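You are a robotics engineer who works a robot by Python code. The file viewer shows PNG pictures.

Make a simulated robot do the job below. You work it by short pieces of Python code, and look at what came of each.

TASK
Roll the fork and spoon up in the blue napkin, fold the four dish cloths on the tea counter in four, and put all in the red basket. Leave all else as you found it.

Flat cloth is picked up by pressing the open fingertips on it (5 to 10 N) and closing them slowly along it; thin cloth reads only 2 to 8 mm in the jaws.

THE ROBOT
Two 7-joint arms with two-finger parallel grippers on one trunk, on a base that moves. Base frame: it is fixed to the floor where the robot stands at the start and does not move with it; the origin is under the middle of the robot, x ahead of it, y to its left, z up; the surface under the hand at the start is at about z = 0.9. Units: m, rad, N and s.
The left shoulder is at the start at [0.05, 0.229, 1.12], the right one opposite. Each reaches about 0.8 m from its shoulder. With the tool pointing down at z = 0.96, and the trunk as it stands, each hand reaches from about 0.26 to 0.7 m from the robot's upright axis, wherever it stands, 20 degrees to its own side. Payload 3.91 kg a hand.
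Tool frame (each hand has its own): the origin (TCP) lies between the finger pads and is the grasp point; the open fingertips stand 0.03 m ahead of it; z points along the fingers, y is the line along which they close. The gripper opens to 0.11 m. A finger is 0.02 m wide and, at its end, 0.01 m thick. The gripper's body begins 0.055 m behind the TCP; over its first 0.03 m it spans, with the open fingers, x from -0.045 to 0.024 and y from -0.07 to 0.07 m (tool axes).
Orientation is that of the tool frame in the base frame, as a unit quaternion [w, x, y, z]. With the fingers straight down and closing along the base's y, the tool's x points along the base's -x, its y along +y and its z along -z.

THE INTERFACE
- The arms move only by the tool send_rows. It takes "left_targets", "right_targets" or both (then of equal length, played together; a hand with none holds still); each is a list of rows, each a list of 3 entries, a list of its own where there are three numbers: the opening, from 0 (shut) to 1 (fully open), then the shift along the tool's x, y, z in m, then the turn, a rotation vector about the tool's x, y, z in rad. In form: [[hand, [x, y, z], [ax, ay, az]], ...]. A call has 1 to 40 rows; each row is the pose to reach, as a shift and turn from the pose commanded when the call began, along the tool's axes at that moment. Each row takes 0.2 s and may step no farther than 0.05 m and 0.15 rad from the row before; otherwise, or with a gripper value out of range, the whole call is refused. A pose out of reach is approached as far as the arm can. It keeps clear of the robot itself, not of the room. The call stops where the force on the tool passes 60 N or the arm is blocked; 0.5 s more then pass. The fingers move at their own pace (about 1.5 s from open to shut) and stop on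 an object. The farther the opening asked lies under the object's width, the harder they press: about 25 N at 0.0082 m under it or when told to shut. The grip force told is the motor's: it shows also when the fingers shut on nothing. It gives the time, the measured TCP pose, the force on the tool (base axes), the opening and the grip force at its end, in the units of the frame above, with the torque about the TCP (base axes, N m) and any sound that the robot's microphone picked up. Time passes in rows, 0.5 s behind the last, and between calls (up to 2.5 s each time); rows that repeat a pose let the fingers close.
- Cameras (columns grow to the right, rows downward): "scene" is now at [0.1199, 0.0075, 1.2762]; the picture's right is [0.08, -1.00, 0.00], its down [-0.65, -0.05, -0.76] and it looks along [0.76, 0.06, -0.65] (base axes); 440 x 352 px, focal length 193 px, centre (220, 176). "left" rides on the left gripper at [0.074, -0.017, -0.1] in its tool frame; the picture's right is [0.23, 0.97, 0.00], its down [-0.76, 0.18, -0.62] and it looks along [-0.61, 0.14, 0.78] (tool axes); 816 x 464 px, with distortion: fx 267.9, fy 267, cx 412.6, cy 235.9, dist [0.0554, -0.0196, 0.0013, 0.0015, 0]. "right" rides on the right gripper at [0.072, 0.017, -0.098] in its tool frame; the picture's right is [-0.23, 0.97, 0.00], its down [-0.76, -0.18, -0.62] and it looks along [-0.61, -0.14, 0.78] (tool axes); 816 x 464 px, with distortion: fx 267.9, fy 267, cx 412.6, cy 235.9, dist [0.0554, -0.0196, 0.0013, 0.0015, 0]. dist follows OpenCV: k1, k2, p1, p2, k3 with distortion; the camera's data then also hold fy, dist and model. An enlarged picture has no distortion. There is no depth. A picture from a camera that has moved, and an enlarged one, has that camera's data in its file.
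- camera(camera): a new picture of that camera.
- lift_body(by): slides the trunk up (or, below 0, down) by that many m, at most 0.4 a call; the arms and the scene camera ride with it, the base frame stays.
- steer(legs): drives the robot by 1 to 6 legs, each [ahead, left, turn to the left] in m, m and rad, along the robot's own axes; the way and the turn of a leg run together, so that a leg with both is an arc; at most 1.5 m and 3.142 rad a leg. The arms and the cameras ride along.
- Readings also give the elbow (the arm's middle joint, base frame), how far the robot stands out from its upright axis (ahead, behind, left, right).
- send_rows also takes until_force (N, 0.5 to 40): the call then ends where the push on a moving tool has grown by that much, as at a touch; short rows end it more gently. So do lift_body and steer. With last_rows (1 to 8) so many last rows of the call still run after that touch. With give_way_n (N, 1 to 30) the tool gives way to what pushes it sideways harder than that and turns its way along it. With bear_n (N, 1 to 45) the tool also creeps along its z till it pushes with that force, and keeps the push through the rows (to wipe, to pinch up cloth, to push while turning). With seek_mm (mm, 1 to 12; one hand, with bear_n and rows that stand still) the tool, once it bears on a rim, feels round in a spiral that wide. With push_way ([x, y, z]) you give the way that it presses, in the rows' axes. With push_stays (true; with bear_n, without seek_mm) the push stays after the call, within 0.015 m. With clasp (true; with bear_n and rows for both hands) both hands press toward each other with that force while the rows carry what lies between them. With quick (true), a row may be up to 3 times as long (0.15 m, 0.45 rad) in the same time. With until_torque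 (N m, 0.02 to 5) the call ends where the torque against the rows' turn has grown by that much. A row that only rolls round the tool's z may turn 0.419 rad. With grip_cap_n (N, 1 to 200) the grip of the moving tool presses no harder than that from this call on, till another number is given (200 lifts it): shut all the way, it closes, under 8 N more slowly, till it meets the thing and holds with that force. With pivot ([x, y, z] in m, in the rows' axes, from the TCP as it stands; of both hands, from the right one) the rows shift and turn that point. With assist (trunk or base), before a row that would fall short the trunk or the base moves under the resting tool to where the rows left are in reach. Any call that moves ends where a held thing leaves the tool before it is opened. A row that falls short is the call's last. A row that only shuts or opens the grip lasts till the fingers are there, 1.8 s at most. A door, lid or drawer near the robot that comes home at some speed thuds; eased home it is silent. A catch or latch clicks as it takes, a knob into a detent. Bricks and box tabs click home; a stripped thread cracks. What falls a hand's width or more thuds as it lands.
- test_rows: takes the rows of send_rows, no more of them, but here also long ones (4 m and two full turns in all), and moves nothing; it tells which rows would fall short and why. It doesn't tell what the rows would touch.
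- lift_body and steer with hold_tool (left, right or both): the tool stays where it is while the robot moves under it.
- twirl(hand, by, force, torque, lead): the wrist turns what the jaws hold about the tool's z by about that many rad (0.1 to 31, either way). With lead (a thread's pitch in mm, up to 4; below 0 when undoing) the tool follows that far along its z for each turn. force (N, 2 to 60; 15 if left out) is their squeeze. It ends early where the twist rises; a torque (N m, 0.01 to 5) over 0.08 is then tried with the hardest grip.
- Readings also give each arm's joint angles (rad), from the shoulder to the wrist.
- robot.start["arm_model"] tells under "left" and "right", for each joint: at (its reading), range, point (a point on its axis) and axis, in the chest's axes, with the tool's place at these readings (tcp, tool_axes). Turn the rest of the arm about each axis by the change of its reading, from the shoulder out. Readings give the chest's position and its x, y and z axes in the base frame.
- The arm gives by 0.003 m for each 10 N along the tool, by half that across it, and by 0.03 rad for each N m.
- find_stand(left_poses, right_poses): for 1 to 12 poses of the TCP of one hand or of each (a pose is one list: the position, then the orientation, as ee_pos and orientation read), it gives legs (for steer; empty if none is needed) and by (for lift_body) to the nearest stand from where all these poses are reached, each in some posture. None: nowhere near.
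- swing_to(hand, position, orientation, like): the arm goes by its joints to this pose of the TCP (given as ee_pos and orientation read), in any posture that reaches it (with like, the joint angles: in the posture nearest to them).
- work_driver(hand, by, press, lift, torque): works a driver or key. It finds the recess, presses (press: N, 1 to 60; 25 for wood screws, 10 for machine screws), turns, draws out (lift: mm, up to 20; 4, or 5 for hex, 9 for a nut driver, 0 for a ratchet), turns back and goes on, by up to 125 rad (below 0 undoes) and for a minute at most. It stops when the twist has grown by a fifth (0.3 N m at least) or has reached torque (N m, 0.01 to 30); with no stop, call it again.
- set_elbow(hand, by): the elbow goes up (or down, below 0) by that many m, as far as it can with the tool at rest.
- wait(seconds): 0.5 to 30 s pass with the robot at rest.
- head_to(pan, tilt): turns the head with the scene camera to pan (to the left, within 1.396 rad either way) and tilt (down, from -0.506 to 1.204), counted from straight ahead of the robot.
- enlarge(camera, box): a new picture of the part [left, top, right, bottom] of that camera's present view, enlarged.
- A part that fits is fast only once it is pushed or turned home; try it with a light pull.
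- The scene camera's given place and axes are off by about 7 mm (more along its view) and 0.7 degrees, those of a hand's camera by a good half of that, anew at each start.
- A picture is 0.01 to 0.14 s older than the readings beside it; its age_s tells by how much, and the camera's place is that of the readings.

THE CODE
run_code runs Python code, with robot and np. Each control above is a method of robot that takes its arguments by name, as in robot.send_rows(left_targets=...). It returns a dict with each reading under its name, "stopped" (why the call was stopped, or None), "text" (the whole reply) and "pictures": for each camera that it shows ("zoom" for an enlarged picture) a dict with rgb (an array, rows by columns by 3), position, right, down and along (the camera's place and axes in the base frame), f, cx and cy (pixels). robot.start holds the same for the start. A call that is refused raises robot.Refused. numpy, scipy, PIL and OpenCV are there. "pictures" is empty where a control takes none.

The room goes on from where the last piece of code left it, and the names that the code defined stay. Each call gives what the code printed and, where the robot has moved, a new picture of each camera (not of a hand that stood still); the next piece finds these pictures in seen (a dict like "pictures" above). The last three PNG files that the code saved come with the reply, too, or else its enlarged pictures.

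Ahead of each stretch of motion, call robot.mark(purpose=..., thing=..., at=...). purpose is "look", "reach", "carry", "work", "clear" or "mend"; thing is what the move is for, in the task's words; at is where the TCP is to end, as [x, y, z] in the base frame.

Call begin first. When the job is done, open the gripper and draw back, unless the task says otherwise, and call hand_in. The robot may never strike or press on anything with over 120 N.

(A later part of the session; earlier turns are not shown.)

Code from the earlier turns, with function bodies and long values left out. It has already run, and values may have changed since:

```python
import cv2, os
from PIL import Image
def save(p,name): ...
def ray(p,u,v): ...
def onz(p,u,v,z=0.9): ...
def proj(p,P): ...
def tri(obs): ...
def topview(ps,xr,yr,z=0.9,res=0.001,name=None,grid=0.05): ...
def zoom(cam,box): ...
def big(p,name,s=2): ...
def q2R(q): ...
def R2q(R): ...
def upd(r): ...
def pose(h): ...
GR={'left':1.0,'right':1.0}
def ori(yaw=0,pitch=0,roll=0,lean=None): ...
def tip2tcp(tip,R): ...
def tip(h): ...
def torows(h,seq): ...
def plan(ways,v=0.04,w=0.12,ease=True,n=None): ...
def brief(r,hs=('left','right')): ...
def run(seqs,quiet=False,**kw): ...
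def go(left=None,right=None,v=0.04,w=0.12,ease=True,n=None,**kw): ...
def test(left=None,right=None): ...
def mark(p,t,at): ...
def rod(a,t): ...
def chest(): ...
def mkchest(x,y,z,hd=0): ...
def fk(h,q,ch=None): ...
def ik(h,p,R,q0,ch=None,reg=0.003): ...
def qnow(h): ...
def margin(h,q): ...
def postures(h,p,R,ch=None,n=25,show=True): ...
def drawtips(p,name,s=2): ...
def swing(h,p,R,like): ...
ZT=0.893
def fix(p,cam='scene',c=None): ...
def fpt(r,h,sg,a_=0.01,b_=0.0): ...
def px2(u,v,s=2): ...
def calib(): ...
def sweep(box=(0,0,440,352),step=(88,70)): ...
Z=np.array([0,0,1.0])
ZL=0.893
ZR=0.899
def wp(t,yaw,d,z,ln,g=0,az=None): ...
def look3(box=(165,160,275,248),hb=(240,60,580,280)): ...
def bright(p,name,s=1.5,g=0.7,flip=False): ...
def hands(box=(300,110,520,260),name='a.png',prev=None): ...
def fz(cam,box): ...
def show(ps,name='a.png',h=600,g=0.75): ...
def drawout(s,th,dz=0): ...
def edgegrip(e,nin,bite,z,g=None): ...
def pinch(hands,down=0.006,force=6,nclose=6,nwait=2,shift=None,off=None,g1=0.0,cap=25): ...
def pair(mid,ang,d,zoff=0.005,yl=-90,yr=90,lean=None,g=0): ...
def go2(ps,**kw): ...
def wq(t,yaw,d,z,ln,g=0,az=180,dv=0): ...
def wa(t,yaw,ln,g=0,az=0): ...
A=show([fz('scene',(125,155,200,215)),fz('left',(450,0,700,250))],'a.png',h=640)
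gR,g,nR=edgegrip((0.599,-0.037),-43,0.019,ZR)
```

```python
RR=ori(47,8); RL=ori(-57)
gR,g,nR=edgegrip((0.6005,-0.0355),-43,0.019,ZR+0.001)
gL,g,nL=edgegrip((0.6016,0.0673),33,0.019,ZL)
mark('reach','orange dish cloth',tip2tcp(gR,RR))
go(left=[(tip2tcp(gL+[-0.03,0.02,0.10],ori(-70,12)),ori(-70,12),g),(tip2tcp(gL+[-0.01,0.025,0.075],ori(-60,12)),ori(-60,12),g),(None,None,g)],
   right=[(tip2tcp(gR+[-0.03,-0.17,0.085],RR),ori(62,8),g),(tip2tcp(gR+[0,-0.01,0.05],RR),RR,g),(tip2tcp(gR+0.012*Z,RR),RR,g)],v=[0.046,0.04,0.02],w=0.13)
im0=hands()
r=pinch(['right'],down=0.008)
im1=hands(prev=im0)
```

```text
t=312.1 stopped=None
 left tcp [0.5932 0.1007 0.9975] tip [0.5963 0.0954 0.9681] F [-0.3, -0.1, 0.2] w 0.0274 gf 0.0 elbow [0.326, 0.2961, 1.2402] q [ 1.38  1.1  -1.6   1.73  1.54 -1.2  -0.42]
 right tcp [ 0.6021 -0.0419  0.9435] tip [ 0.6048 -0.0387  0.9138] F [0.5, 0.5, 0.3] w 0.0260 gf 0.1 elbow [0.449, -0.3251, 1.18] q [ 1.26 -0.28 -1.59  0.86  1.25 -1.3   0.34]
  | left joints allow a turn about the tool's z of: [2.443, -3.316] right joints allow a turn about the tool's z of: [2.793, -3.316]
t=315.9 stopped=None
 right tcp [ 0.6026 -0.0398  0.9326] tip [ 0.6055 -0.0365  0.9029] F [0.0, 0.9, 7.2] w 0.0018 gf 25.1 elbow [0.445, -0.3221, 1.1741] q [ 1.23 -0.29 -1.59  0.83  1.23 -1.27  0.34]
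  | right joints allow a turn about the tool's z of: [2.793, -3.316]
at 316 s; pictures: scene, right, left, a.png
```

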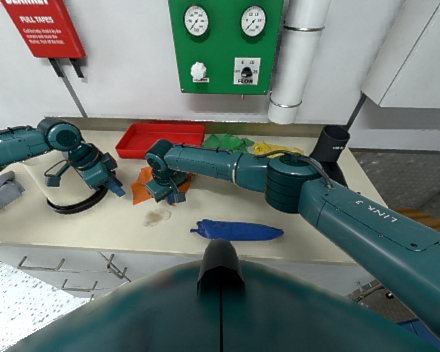

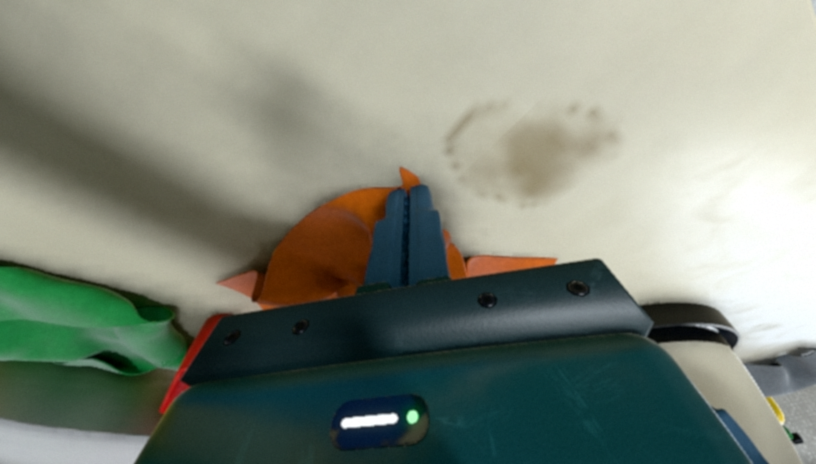

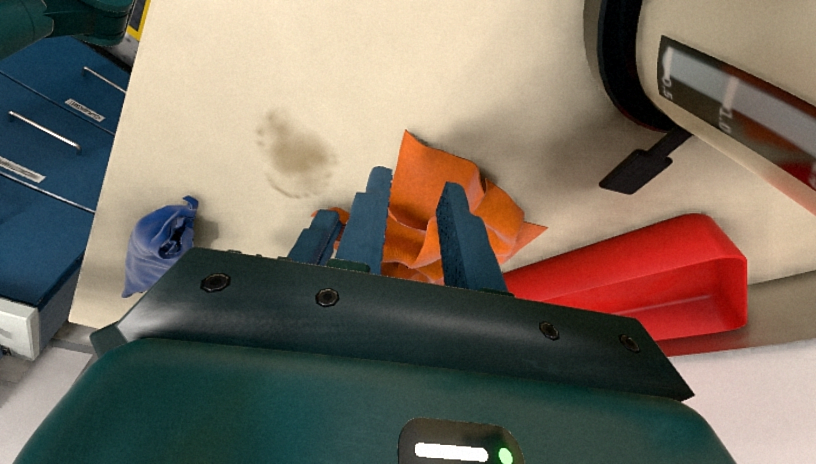

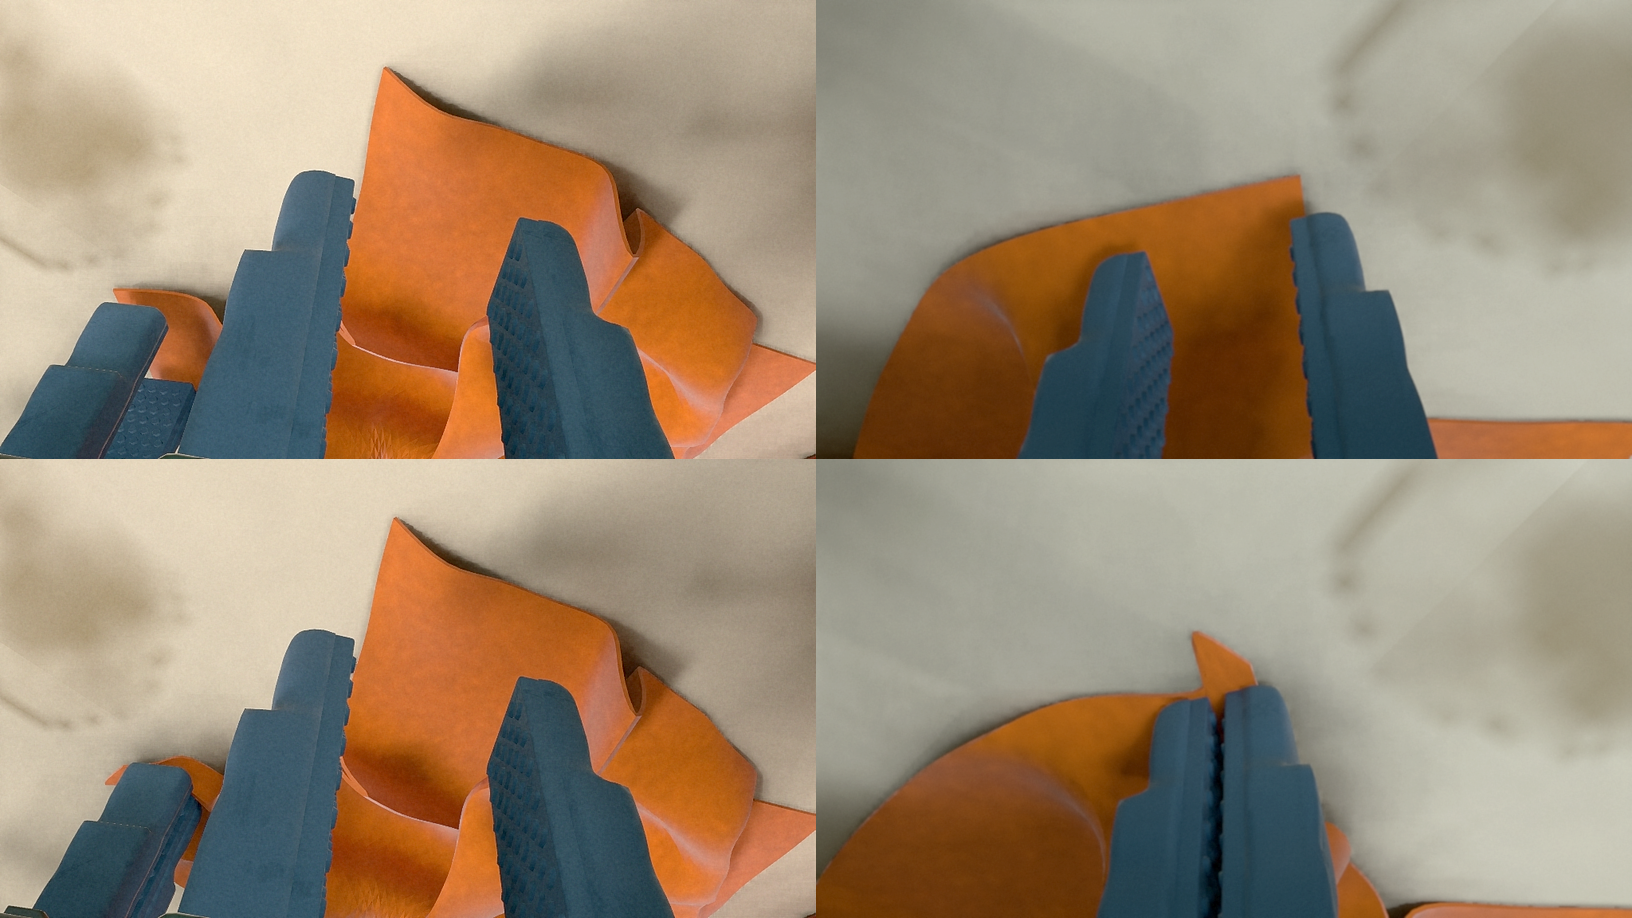

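```python
print(tip('left'),tip('right'),GR)
```

```text
[0.59585652 0.09526024 0.9683377 ] [ 0.60548869 -0.03652784  0.90291922] {'left': np.float64(0.24545454545454545), 'right': 0.0}
at 316 s; pictures: none, as the robot has not moved
```

```python
ps=sweep()
topview(ps,(0.40,1.05),(-0.65,0.70),z=0.895,res=0.001,name='top.png')
Image.fromarray(cv2.resize(ps[0]['rgb'],None,fx=2.5,fy=2.5,interpolation=cv2.INTER_CUBIC)).save('sc.png')
pl=robot.camera(camera='left')['pictures']['left']; pr=robot.camera(camera='right')['pictures']['right']
Image.fromarray(np.hstack([pl['rgb'],pr['rgb']])).save('h.png')
print(gL,g,nL)
```

```text
[0.60621269 0.07029551 0.893     ] 0.24545454545454545 [0.83867057 0.54463904 0.        ]
at 316 s; pictures: top.png, sc.png, h.png
```

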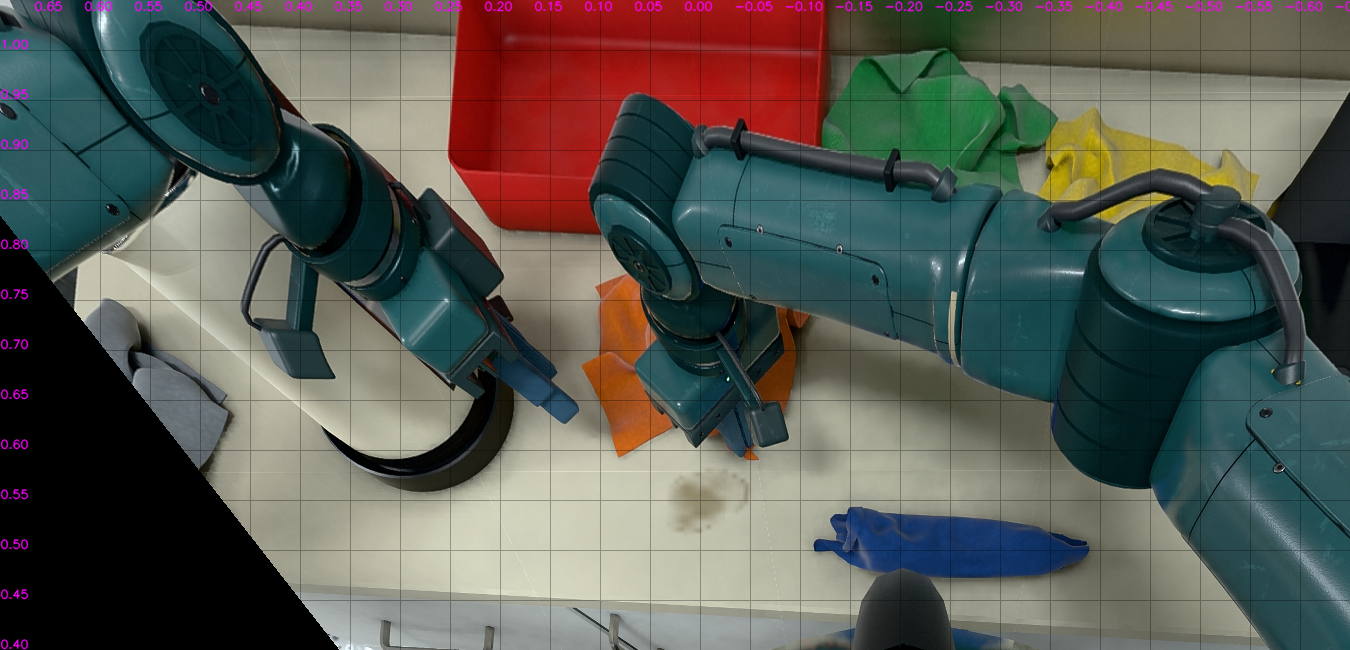

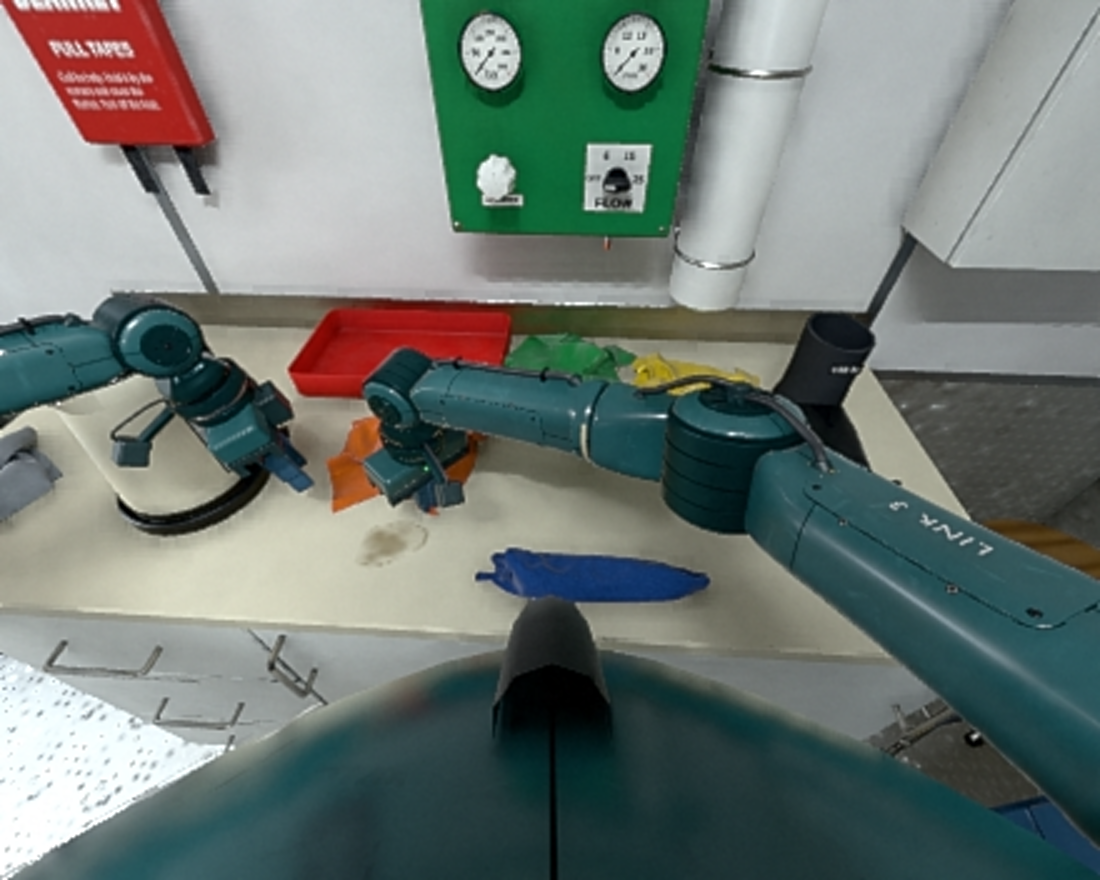

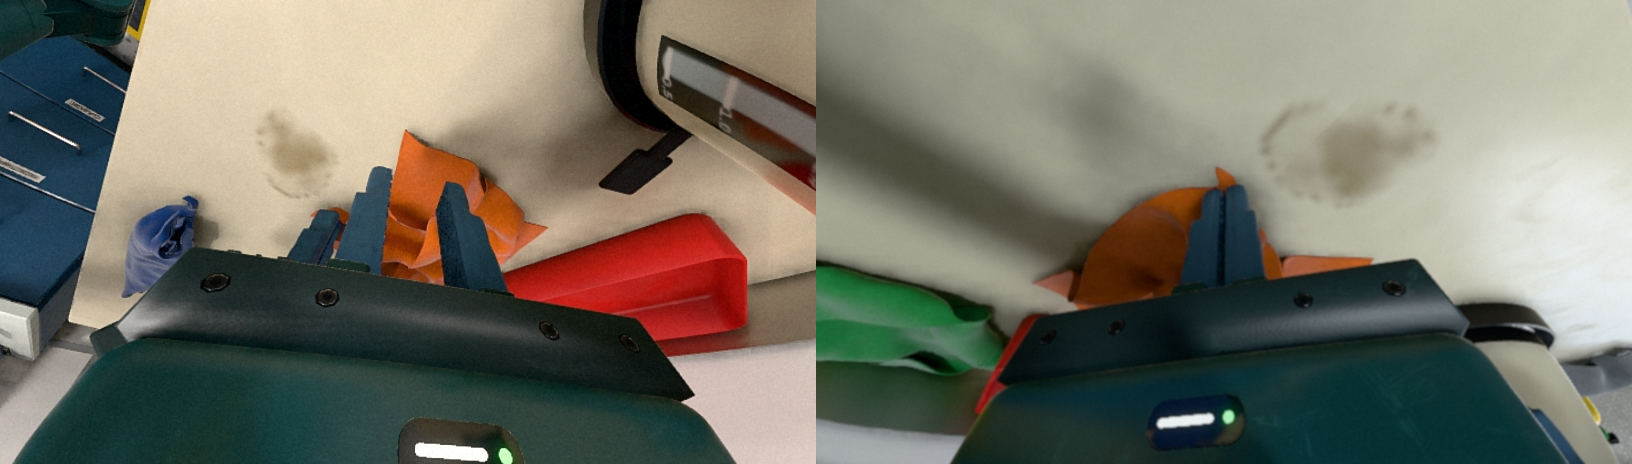

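```python
mark('reach','orange dish cloth, near-left corner',tip2tcp(gL,RL))
Rr=ori(60,5)
r=go(left=[(tip2tcp(gL+[-0.003,0.008,0.045],ori(-58,6)),ori(-58,6),g),(tip2tcp(gL+0.012*Z,RL),RL,g)],
     right=[(tip2tcp([0.603,-0.06,0.92],ori(53,7)),ori(53,7),0),(tip2tcp([0.60,-0.085,0.925],Rr),Rr,0)],v=0.025)
pl=fz('left',(300,110,520,260)); ps=fz('scene',(110,150,200,222))
A=show([pl,ps],'a.png',600)
print(tip('left'),tip('right'))
```

```text
t=317.2 stopped=None
 left tcp [0.6062 0.0702 0.9345] tip [0.6063 0.0702 0.9045] F [-0.3, -0.3, 0.1] w 0.0274 gf 0.0 elbow [0.382, 0.2491, 1.214] q [ 1.32  0.85 -1.68  1.56  1.4  -1.28 -0.25]
 right tcp [ 0.5991 -0.0874  0.9522] tip [ 0.6003 -0.0851  0.9223] F [0.3, 0.9, 0.5] w 0.0016 gf 25.0 elbow [0.462, -0.371, 1.181] q [ 1.27 -0.12 -1.57  1.05  1.29 -1.37  0.14]
  | left joints allow a turn about the tool's z of: [2.618, -3.316] right joints allow a turn about the tool's z of: [2.967, -3.142]
[0.60633408 0.0701955  0.9045003 ] [ 0.60033015 -0.08509658  0.92231387]
at 317 s; pictures: scene, right, left, a.png
```

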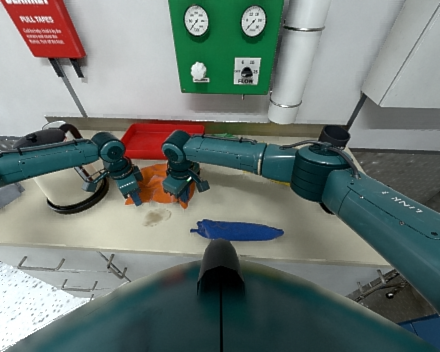

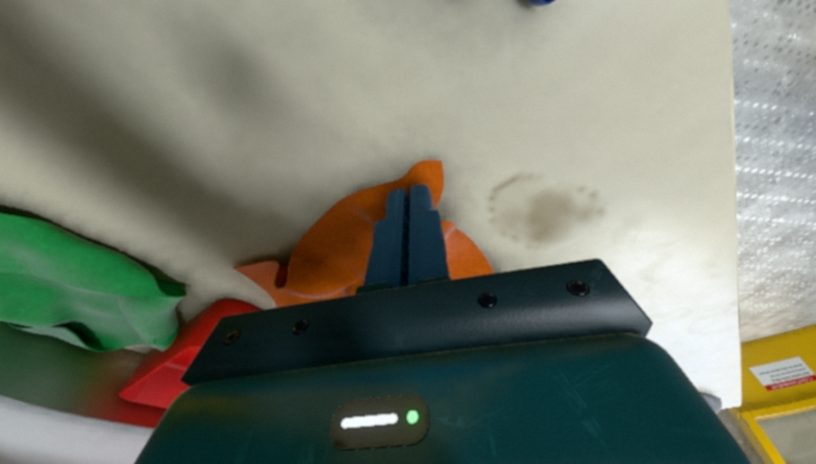

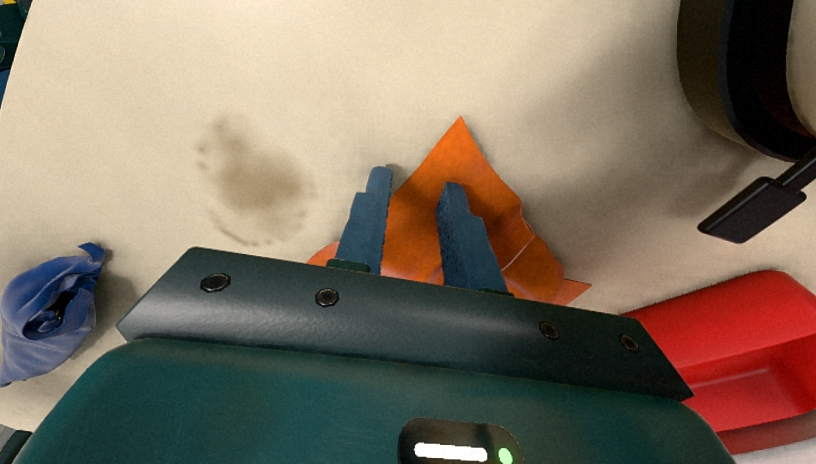

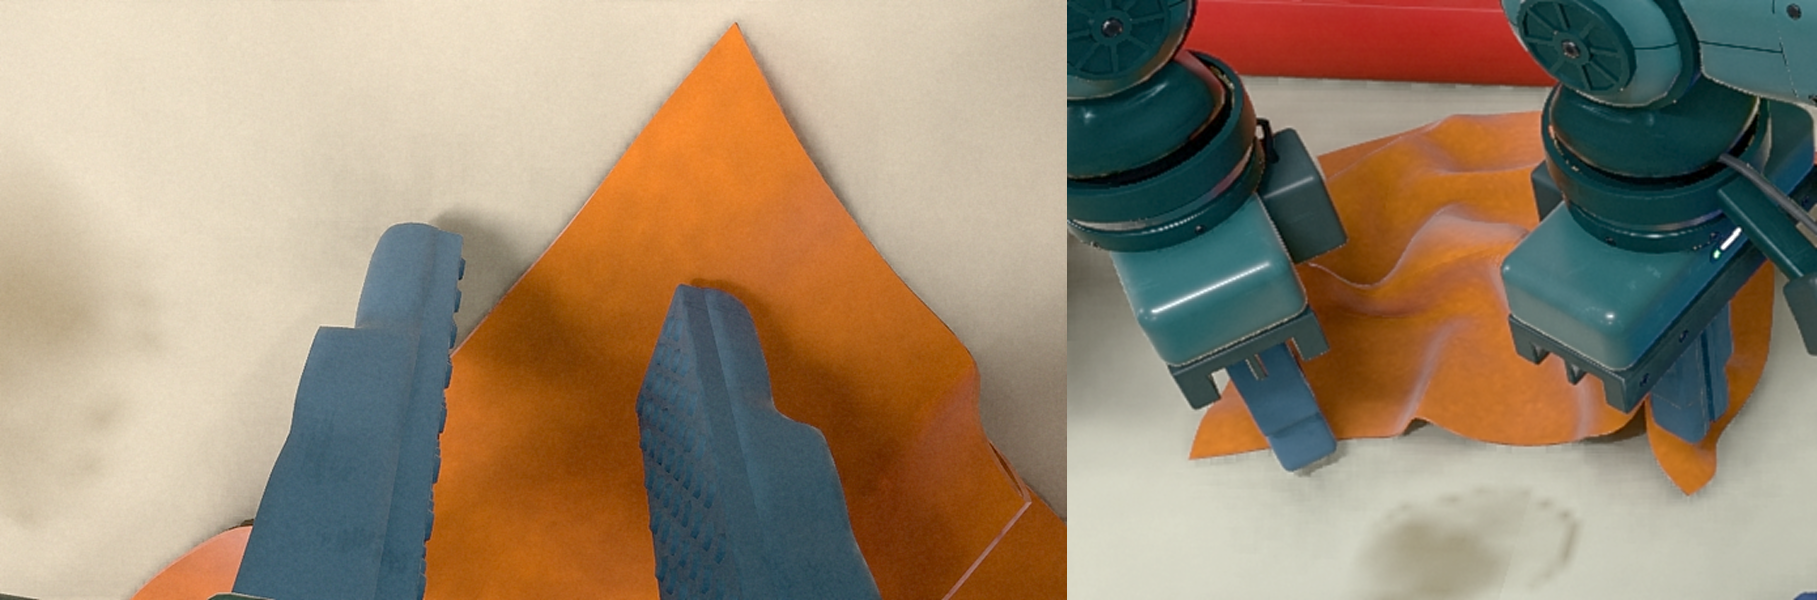

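```python
for uv in [(737,22),(600,185),(455,352),(860,220),(970,355)]:
    print(uv,onz(*A(*uv),0.894).round(4))
for uv in [(1190,458),(1265,450),(1340,438),(1210,410),(1400,432),(1500,442),(1690,493)]:
    print(uv,onz(*A(*uv),0.894).round(4))
print(tri([A(737,22),A(1190,458)]))
```

```text
(737, 22) [0.5958 0.1117 0.894 ]
(600, 185) [0.5996 0.0854 0.894 ]
(455, 352) [0.6039 0.0518 0.894 ]
(860, 220) [0.6286 0.108  0.894 ]
(970, 355) [0.6587 0.1078 0.894 ]
(1190, 458) [0.5957 0.1092 0.894 ]
(1265, 450) [0.5995 0.0811 0.894 ]
(1340, 438) [0.6053 0.0532 0.894 ]
(1210, 410) [0.6188 0.109  0.894 ]
(1400, 432) [0.6083 0.0303 0.894 ]
(1500, 442) [ 0.6036 -0.0103  0.894 ]
(1690, 493) [ 0.58   -0.0882  0.894 ]
(array([0.59730106, 0.11122008, 0.89079489]), [np.float64(0.0005589541479748027), np.float64(0.0005589541479748174)])
at 317 s; pictures: none, as the robot has not moved
```

```python
gL,g,nL=edgegrip((0.598,0.093),12,0.019,ZL); RL=ori(-78)
mark('reach','orange dish cloth, near-left corner',tip2tcp(gL,RL))
r=go(left=[(tip2tcp(gL+0.010*Z,RL),RL,g)],v=0.02)
pl=fz('left',(300,110,520,260))
r=pinch(['left'],shift={'left':nL*0.010})
pl2=fz('left',(300,110,520,260))
A=show([pl,pl2],'a.png',500)
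```

```text
t=318.6 stopped=None
 left tcp [0.6041 0.0951 0.933 ] tip [0.6042 0.0951 0.903 ] F [-0.2, -0.2, 0.1] w 0.0274 gf 0.0 elbow [0.372, 0.2599, 1.22] q [ 1.34  0.9  -1.71  1.56  1.43 -1.25 -0.67]
  | left joints allow a turn about the tool's z of: [2.269, -3.665]
t=321.1 stopped=None
 left tcp [0.6129 0.0955 0.9262] tip [0.6131 0.0956 0.8962] F [-1.4, -0.2, 6.3] w 0.0000 gf 19.7 elbow [0.3769, 0.2539, 1.215] q [ 1.33  0.87 -1.7   1.5   1.42 -1.24 -0.7 ]
  | left joints allow a turn about the tool's z of: [2.269, -3.665]
at 321 s; pictures: scene, left, a.png
```

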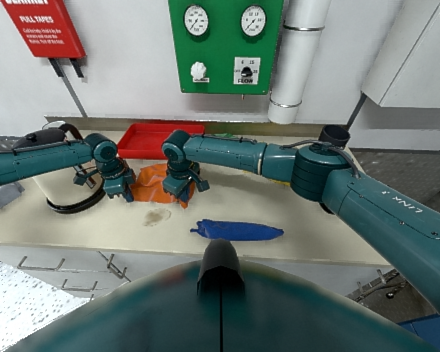

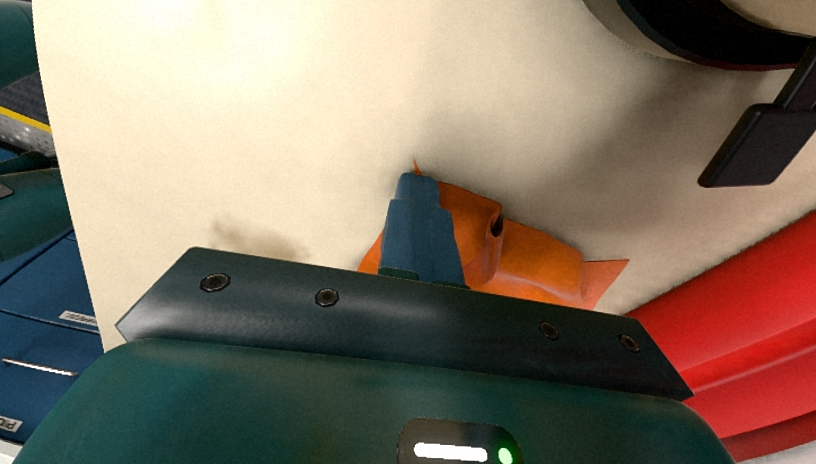

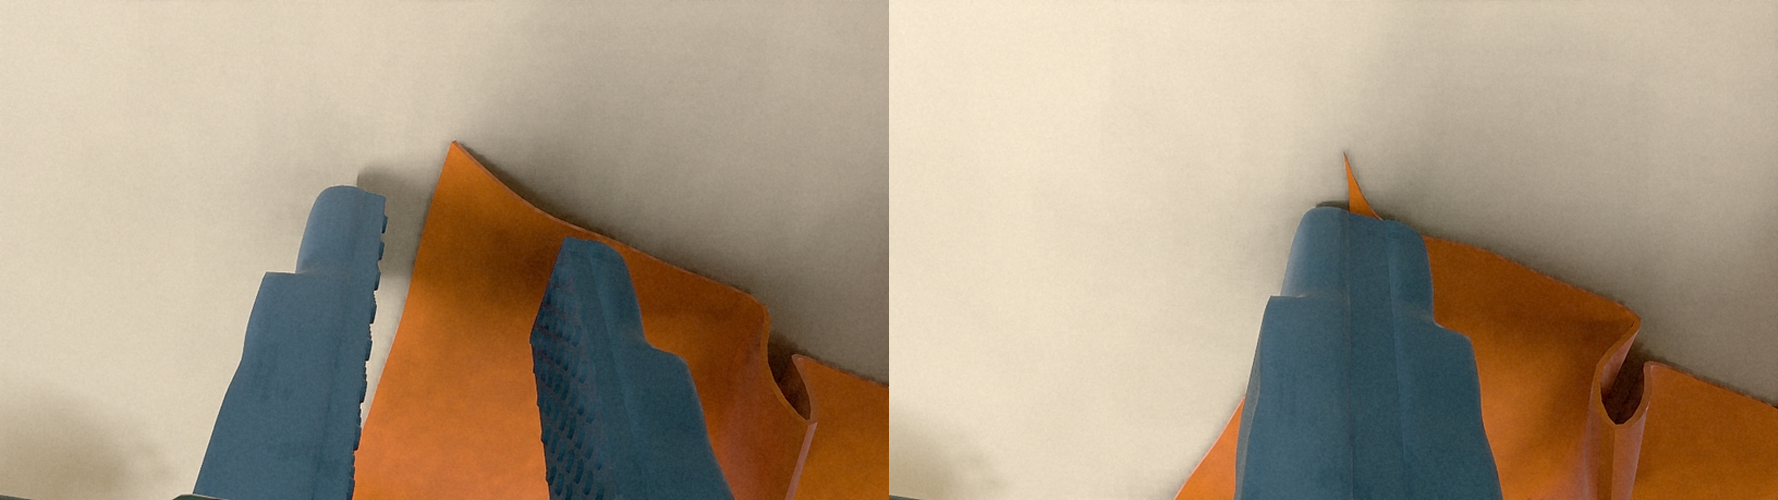

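```python
r=robot.camera(camera='left'); print(r['text'][:1500]); print(r.keys())
pl=fz('left',(370,140,470,210)); ps=fz('scene',(105,170,160,214))
A=show([pl,ps],'a.png',600)
```

```text
taken
dict_keys(['stopped', 'text', 'taken', 'pictures'])
at 321 s; pictures: a.png
```

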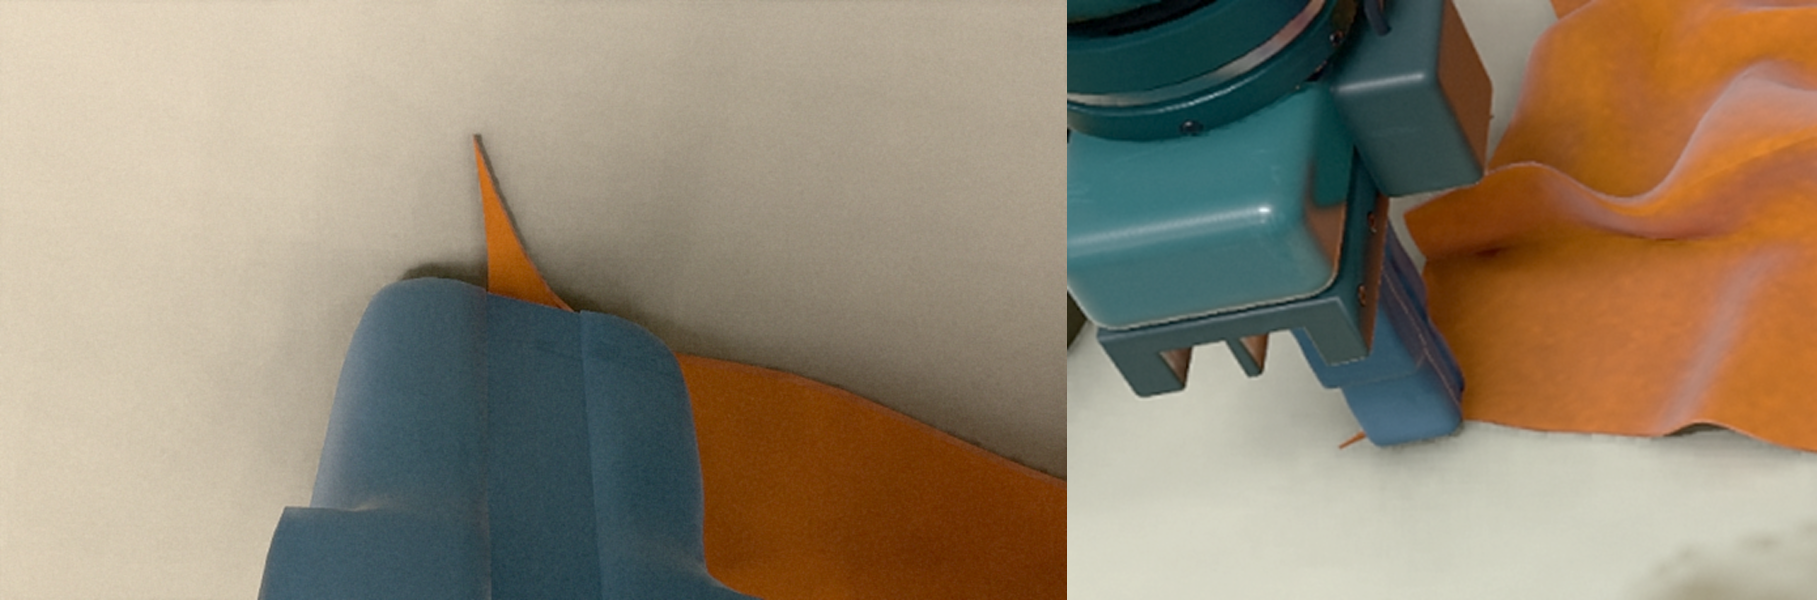

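```python
mark('work','orange dish cloth, lift corner',tip2tcp([0.61,0.094,0.92],RL))
r=go(left=[(tip2tcp([0.611,0.094,0.918],RL),RL,0)],v=0.012)
pl=fz('left',(300,110,520,260)); ps=fz('scene',(105,170,160,214))
A=show([pl,ps],'a.png',600)
```

```text
t=321.9 stopped=stopped in row 3 (left hand): the held thing left the tool; the commanded pose is now the measured one
 left tcp [0.6123 0.0949 0.9433] tip [0.6122 0.0948 0.9133] F [-0.1, -0.1, 0.1] w 0.0000 gf 19.4 elbow [0.3751, 0.2569, 1.2209] q [ 1.35  0.89 -1.68  1.53  1.45 -1.28 -0.7 ]
  | left joints allow a turn about the tool's z of: [2.269, -3.665] stopped in row 3 (left hand): the held thing left the tool; the commanded pose is now the measured one
at 322 s; pictures: scene, left, a.png
```

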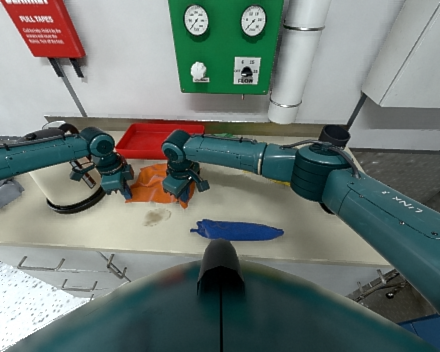

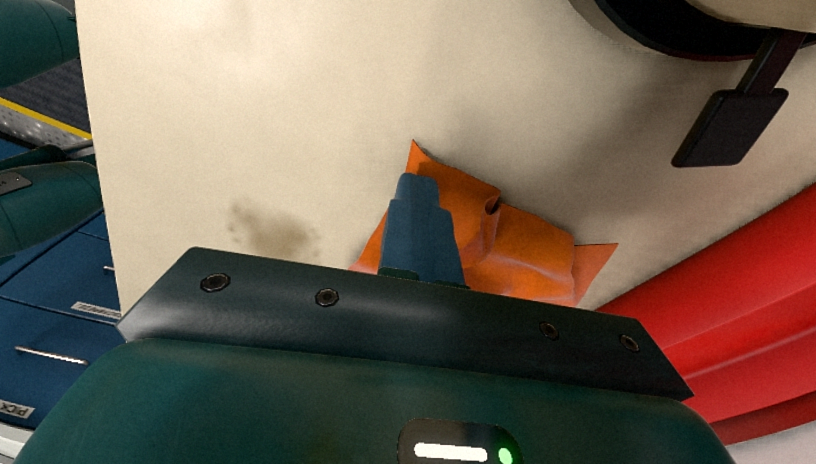

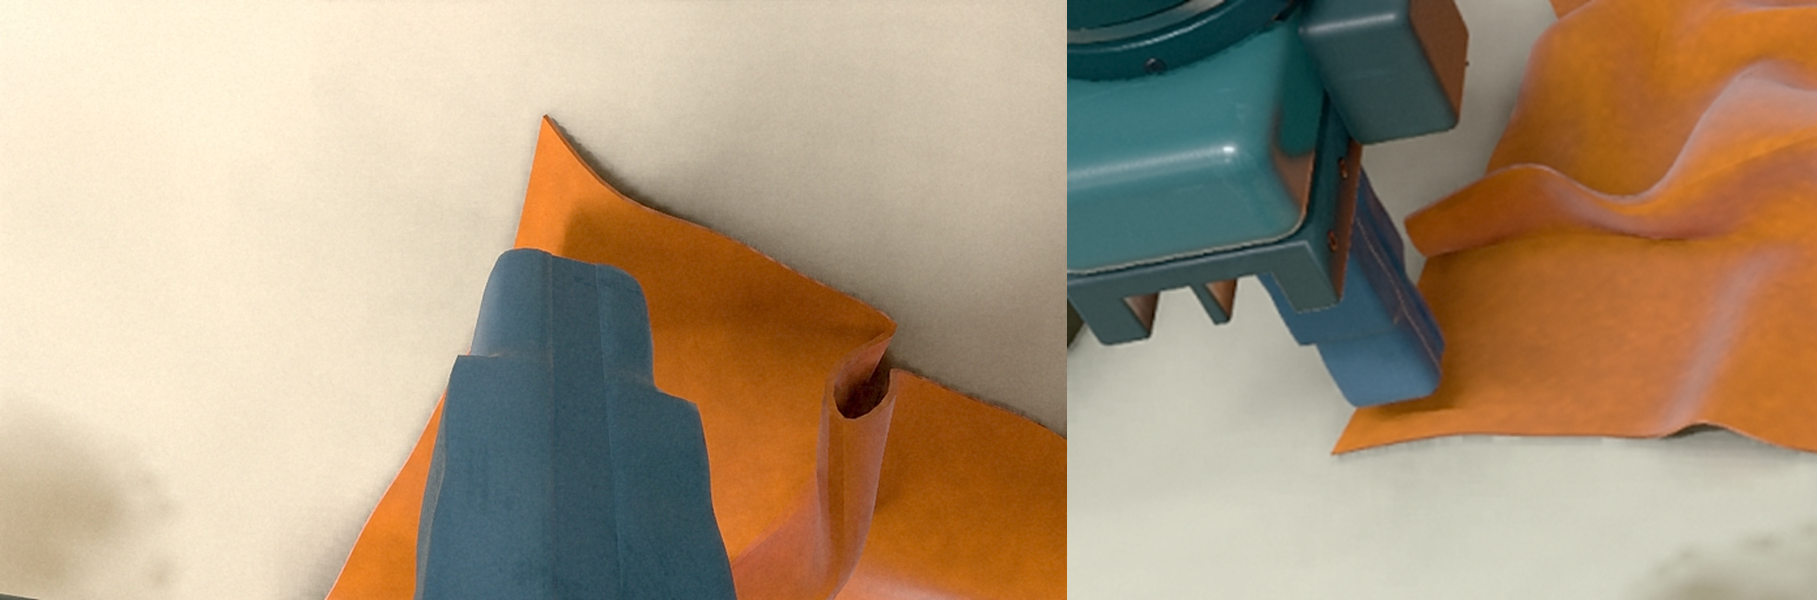

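```python
print(tri([A(546,117),A(1334,453)]))
for uv in [(546,117),(515,245),(440,400),(330,595),(620,200),(760,255),(893,322)]:
    print(uv,onz(*A(*uv),0.895).round(4))
for uv in [(1334,453),(1400,440),(1480,432),(1560,435),(1660,437)]:
    print(uv,onz(*A(*uv),0.895).round(4))
```

```text
(array([0.60266978, 0.1124058 , 0.89234318]), [np.float64(0.0004640943124047934), np.float64(0.00046409431240492085)])
(546, 117) [0.6019 0.1135 0.895 ]
(515, 245) [0.6058 0.0942 0.895 ]
(440, 400) [0.606  0.0635 0.895 ]
(330, 595) [0.6034 0.0124 0.895 ]
(620, 200) [0.6167 0.1072 0.895 ]
(760, 255) [0.6398 0.1085 0.895 ]
(893, 322) [0.6647 0.1078 0.895 ]
(1334, 453) [0.6013 0.1107 0.895 ]
(1400, 440) [0.6051 0.0961 0.895 ]
(1480, 432) [0.6075 0.0776 0.895 ]
(1560, 435) [0.6067 0.058  0.895 ]
(1660, 437) [0.6062 0.0338 0.895 ]
at 322 s; pictures: none, as the robot has not moved
```

```python
gL,g,nL=edgegrip((0.606,0.091),6,0.027,ZL); RL=ori(-82)
mark('mend','orange dish cloth, near-left corner',tip2tcp(gL,RL))
r=go(left=[(tip2tcp(gL+0.018*Z,RL),RL,g),(tip2tcp(gL+0.010*Z,RL),RL,g)],v=0.008)
pl=fz('left',(300,110,520,260))
r=pinch(['left'],shift={'left':nL*0.011},force=7,nclose=8)
pl2=fz('left',(300,110,520,260))
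A=show([pl,pl2],'a.png',500)
```

```text
t=322.9 stopped=None
 left tcp [0.6154 0.0915 0.9327] tip [0.6154 0.0915 0.9027] F [-0.1, 0.0, 0.0] w 0.0349 gf 0.1 elbow [0.379, 0.253, 1.2162] q [ 1.33  0.87 -1.69  1.51  1.43 -1.26 -0.76]
  | left joints allow a turn about the tool's z of: [2.094, -3.84]
t=325.8 stopped=None
 left tcp [0.627  0.0925 0.9259] tip [0.627  0.0924 0.8959] F [-1.4, -0.1, 6.3] w 0.0065 gf 7.5 elbow [0.3861, 0.2451, 1.2111] q [ 1.32  0.83 -1.68  1.43  1.44 -1.25 -0.8 ]
  | left joints allow a turn about the tool's z of: [2.094, -3.84]
at 326 s; pictures: scene, left, a.png
```

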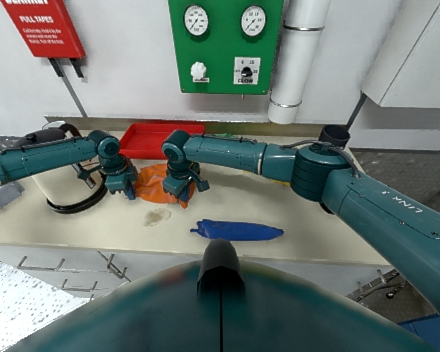

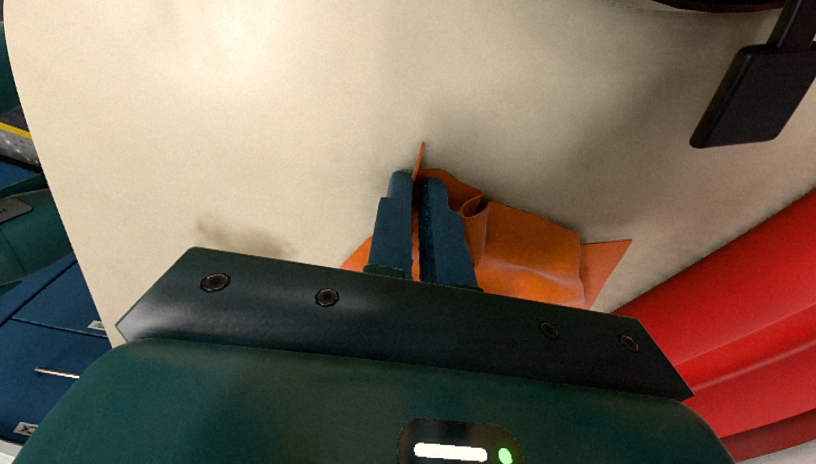

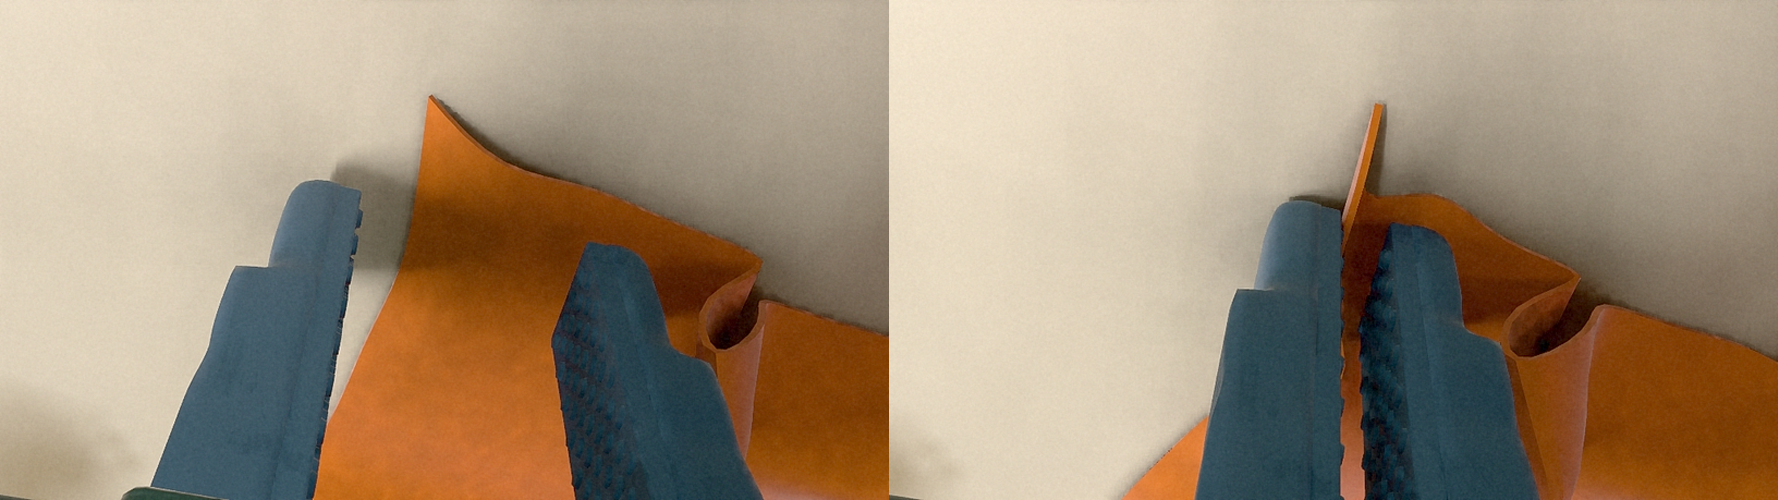

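```python
mark('work','orange dish cloth, lift corner',tip2tcp([0.625,0.092,0.92],RL))
P,R=pose('left')
r=run({'left':[(P+0.0015*Z,R,0)]*3})
pl=fz('left',(340,130,500,240))
A=show([pl],'a.png',500)
```

```text
t=326.8 stopped=None
 left tcp [0.6271 0.093  0.926 ] tip [0.6271 0.093  0.896 ] F [-0.7, 0.1, 4.1] w 0.0024 gf 25.2 elbow [0.385, 0.245, 1.2109] q [ 1.32  0.83 -1.68  1.44  1.44 -1.25 -0.8 ]
  | left joints allow a turn about the tool's z of: [2.094, -3.84]
at 327 s; pictures: scene, left, a.png
```

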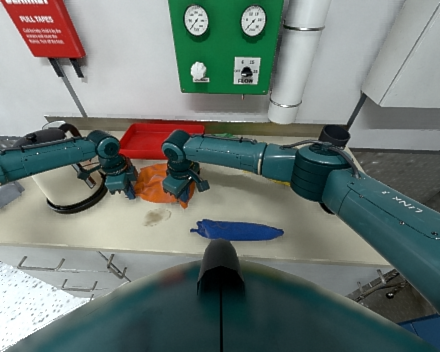

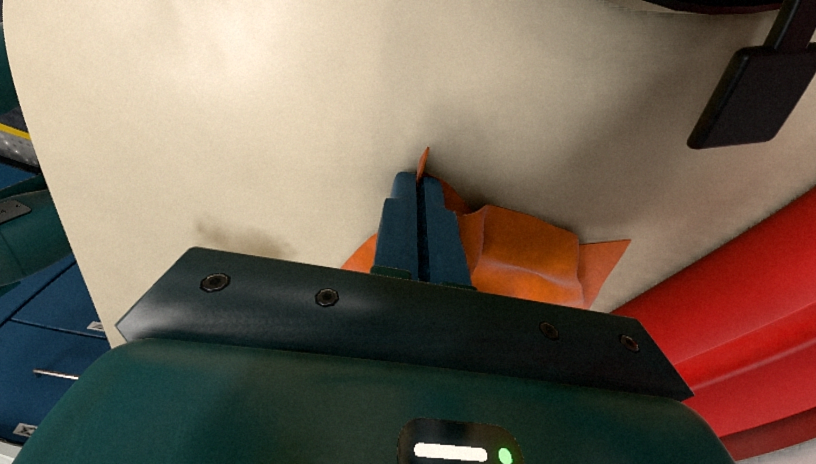

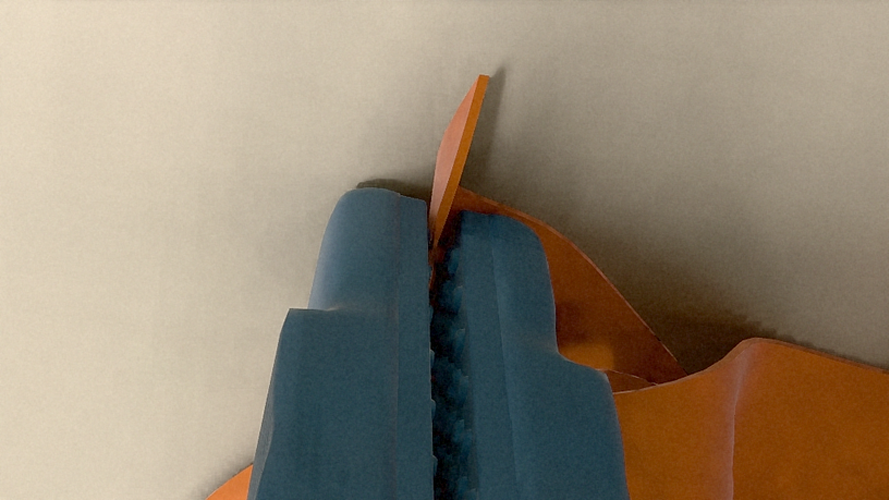

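```python
mark('work','orange dish cloth, lift and hang',[0.60,-0.12,1.19])
p1=pair((0.612,0.0,0.97),-4,0.18,yl=-80,yr=76)
p2=pair((0.61,-0.05,1.08),0,0.19,yl=-88,yr=86)
p3=pair((0.60,-0.14,1.16),0,0.195)
p4=pair((0.585,-0.215,1.17),0,0.197)
print(test([p[0] for p in (p1,p2,p3,p4)],[p[1] for p in (p1,p2,p3,p4)]))
r=go2([p1,p2,p3,p4],v=0.035)
ps=sweep((132,60,308,270))
pl=robot.camera(camera='left')['pictures']['left']; pr=robot.camera(camera='right')['pictures']['right']
z=fz('scene',(130,70,320,222))
A=show([z],'a.png',800)
```

```text
every row is in reach
{'stopped': None, 'text': 'every row is in reach', 'every row is in reach': '', 'pictures': {}}
t=329.9 stopped=None
 left tcp [ 0.5848 -0.117   1.1975] tip [ 0.5848 -0.1169  1.1675] F [-0.1, 0.3, 0.2] w 0.0024 gf 24.7 elbow [0.4518, 0.146, 1.3279] q [ 1.77  0.45 -1.46  1.59  1.76 -1.76 -0.4 ]
 right tcp [ 0.585  -0.3131  1.2047] tip [ 0.585  -0.3131  1.1747] F [0.2, 0.8, 0.6] w 0.0016 gf 24.9 elbow [0.4429, -0.5678, 1.321] q [ 1.74  0.53 -1.41  1.62  1.74 -1.81 -0.44]
  | left joints allow a turn about the tool's z of: [2.618, -3.491] right joints allow a turn about the tool's z of: [3.491, -2.443]
at 331 s; pictures: scene, right, left, a.png
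```

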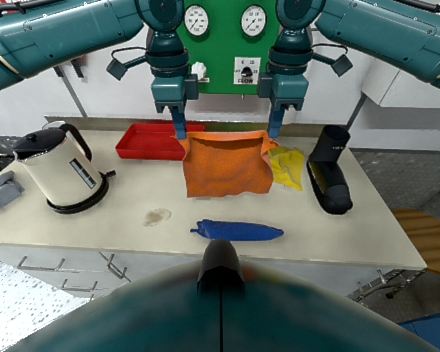

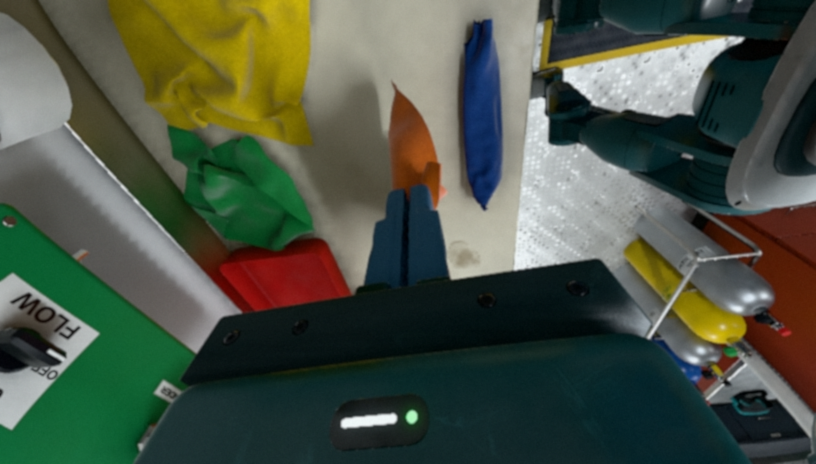

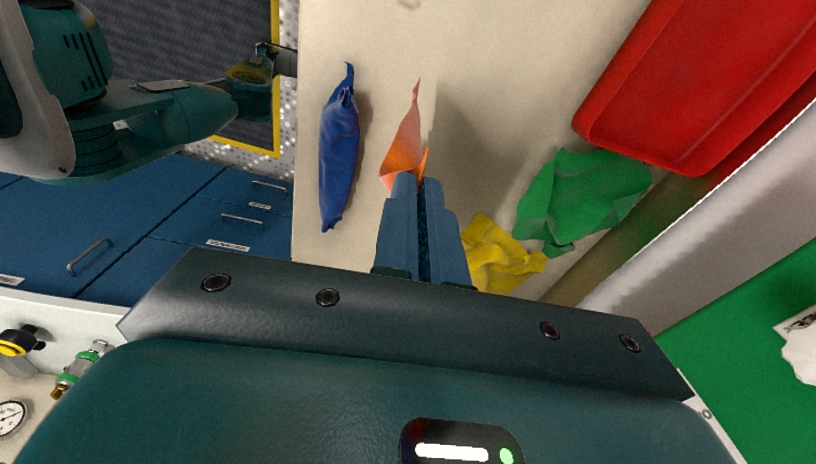

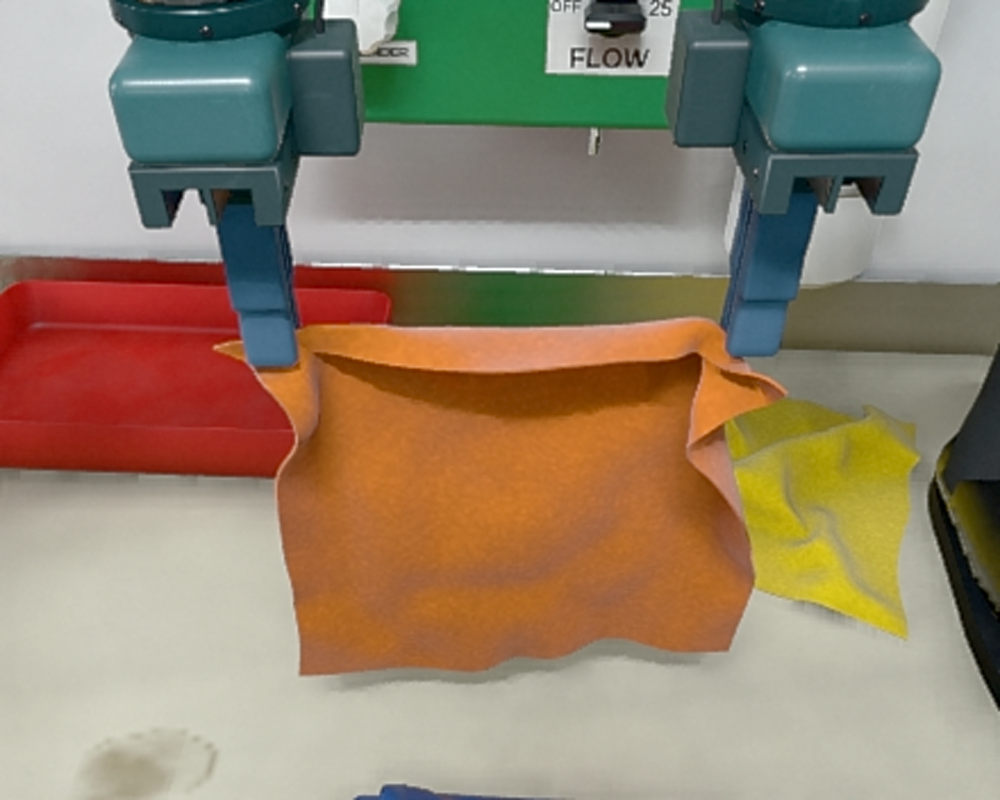

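```python
zl=fz('left',(330,50,510,230)); zr=fz('right',(320,60,500,240))
zs1=fz('scene',(160,110,230,205)); zs2=fz('scene',(225,110,295,205))
A=show([zl,zs1,zs2,zr],'a.png',560)
```

```text
at 333 s; pictures: none, as the robot has not moved
```

View a.png

```text
The path a.png is not an absolute path, it should start with `/`. Maybe you meant /a.png?
```

```python
import os; print(os.getcwd())
A=show([zl,zs1,zs2,zr],'b.png',560)
```

```text
/workdir/runs/start0
at 333 s; pictures: none, as the robot has not moved
```

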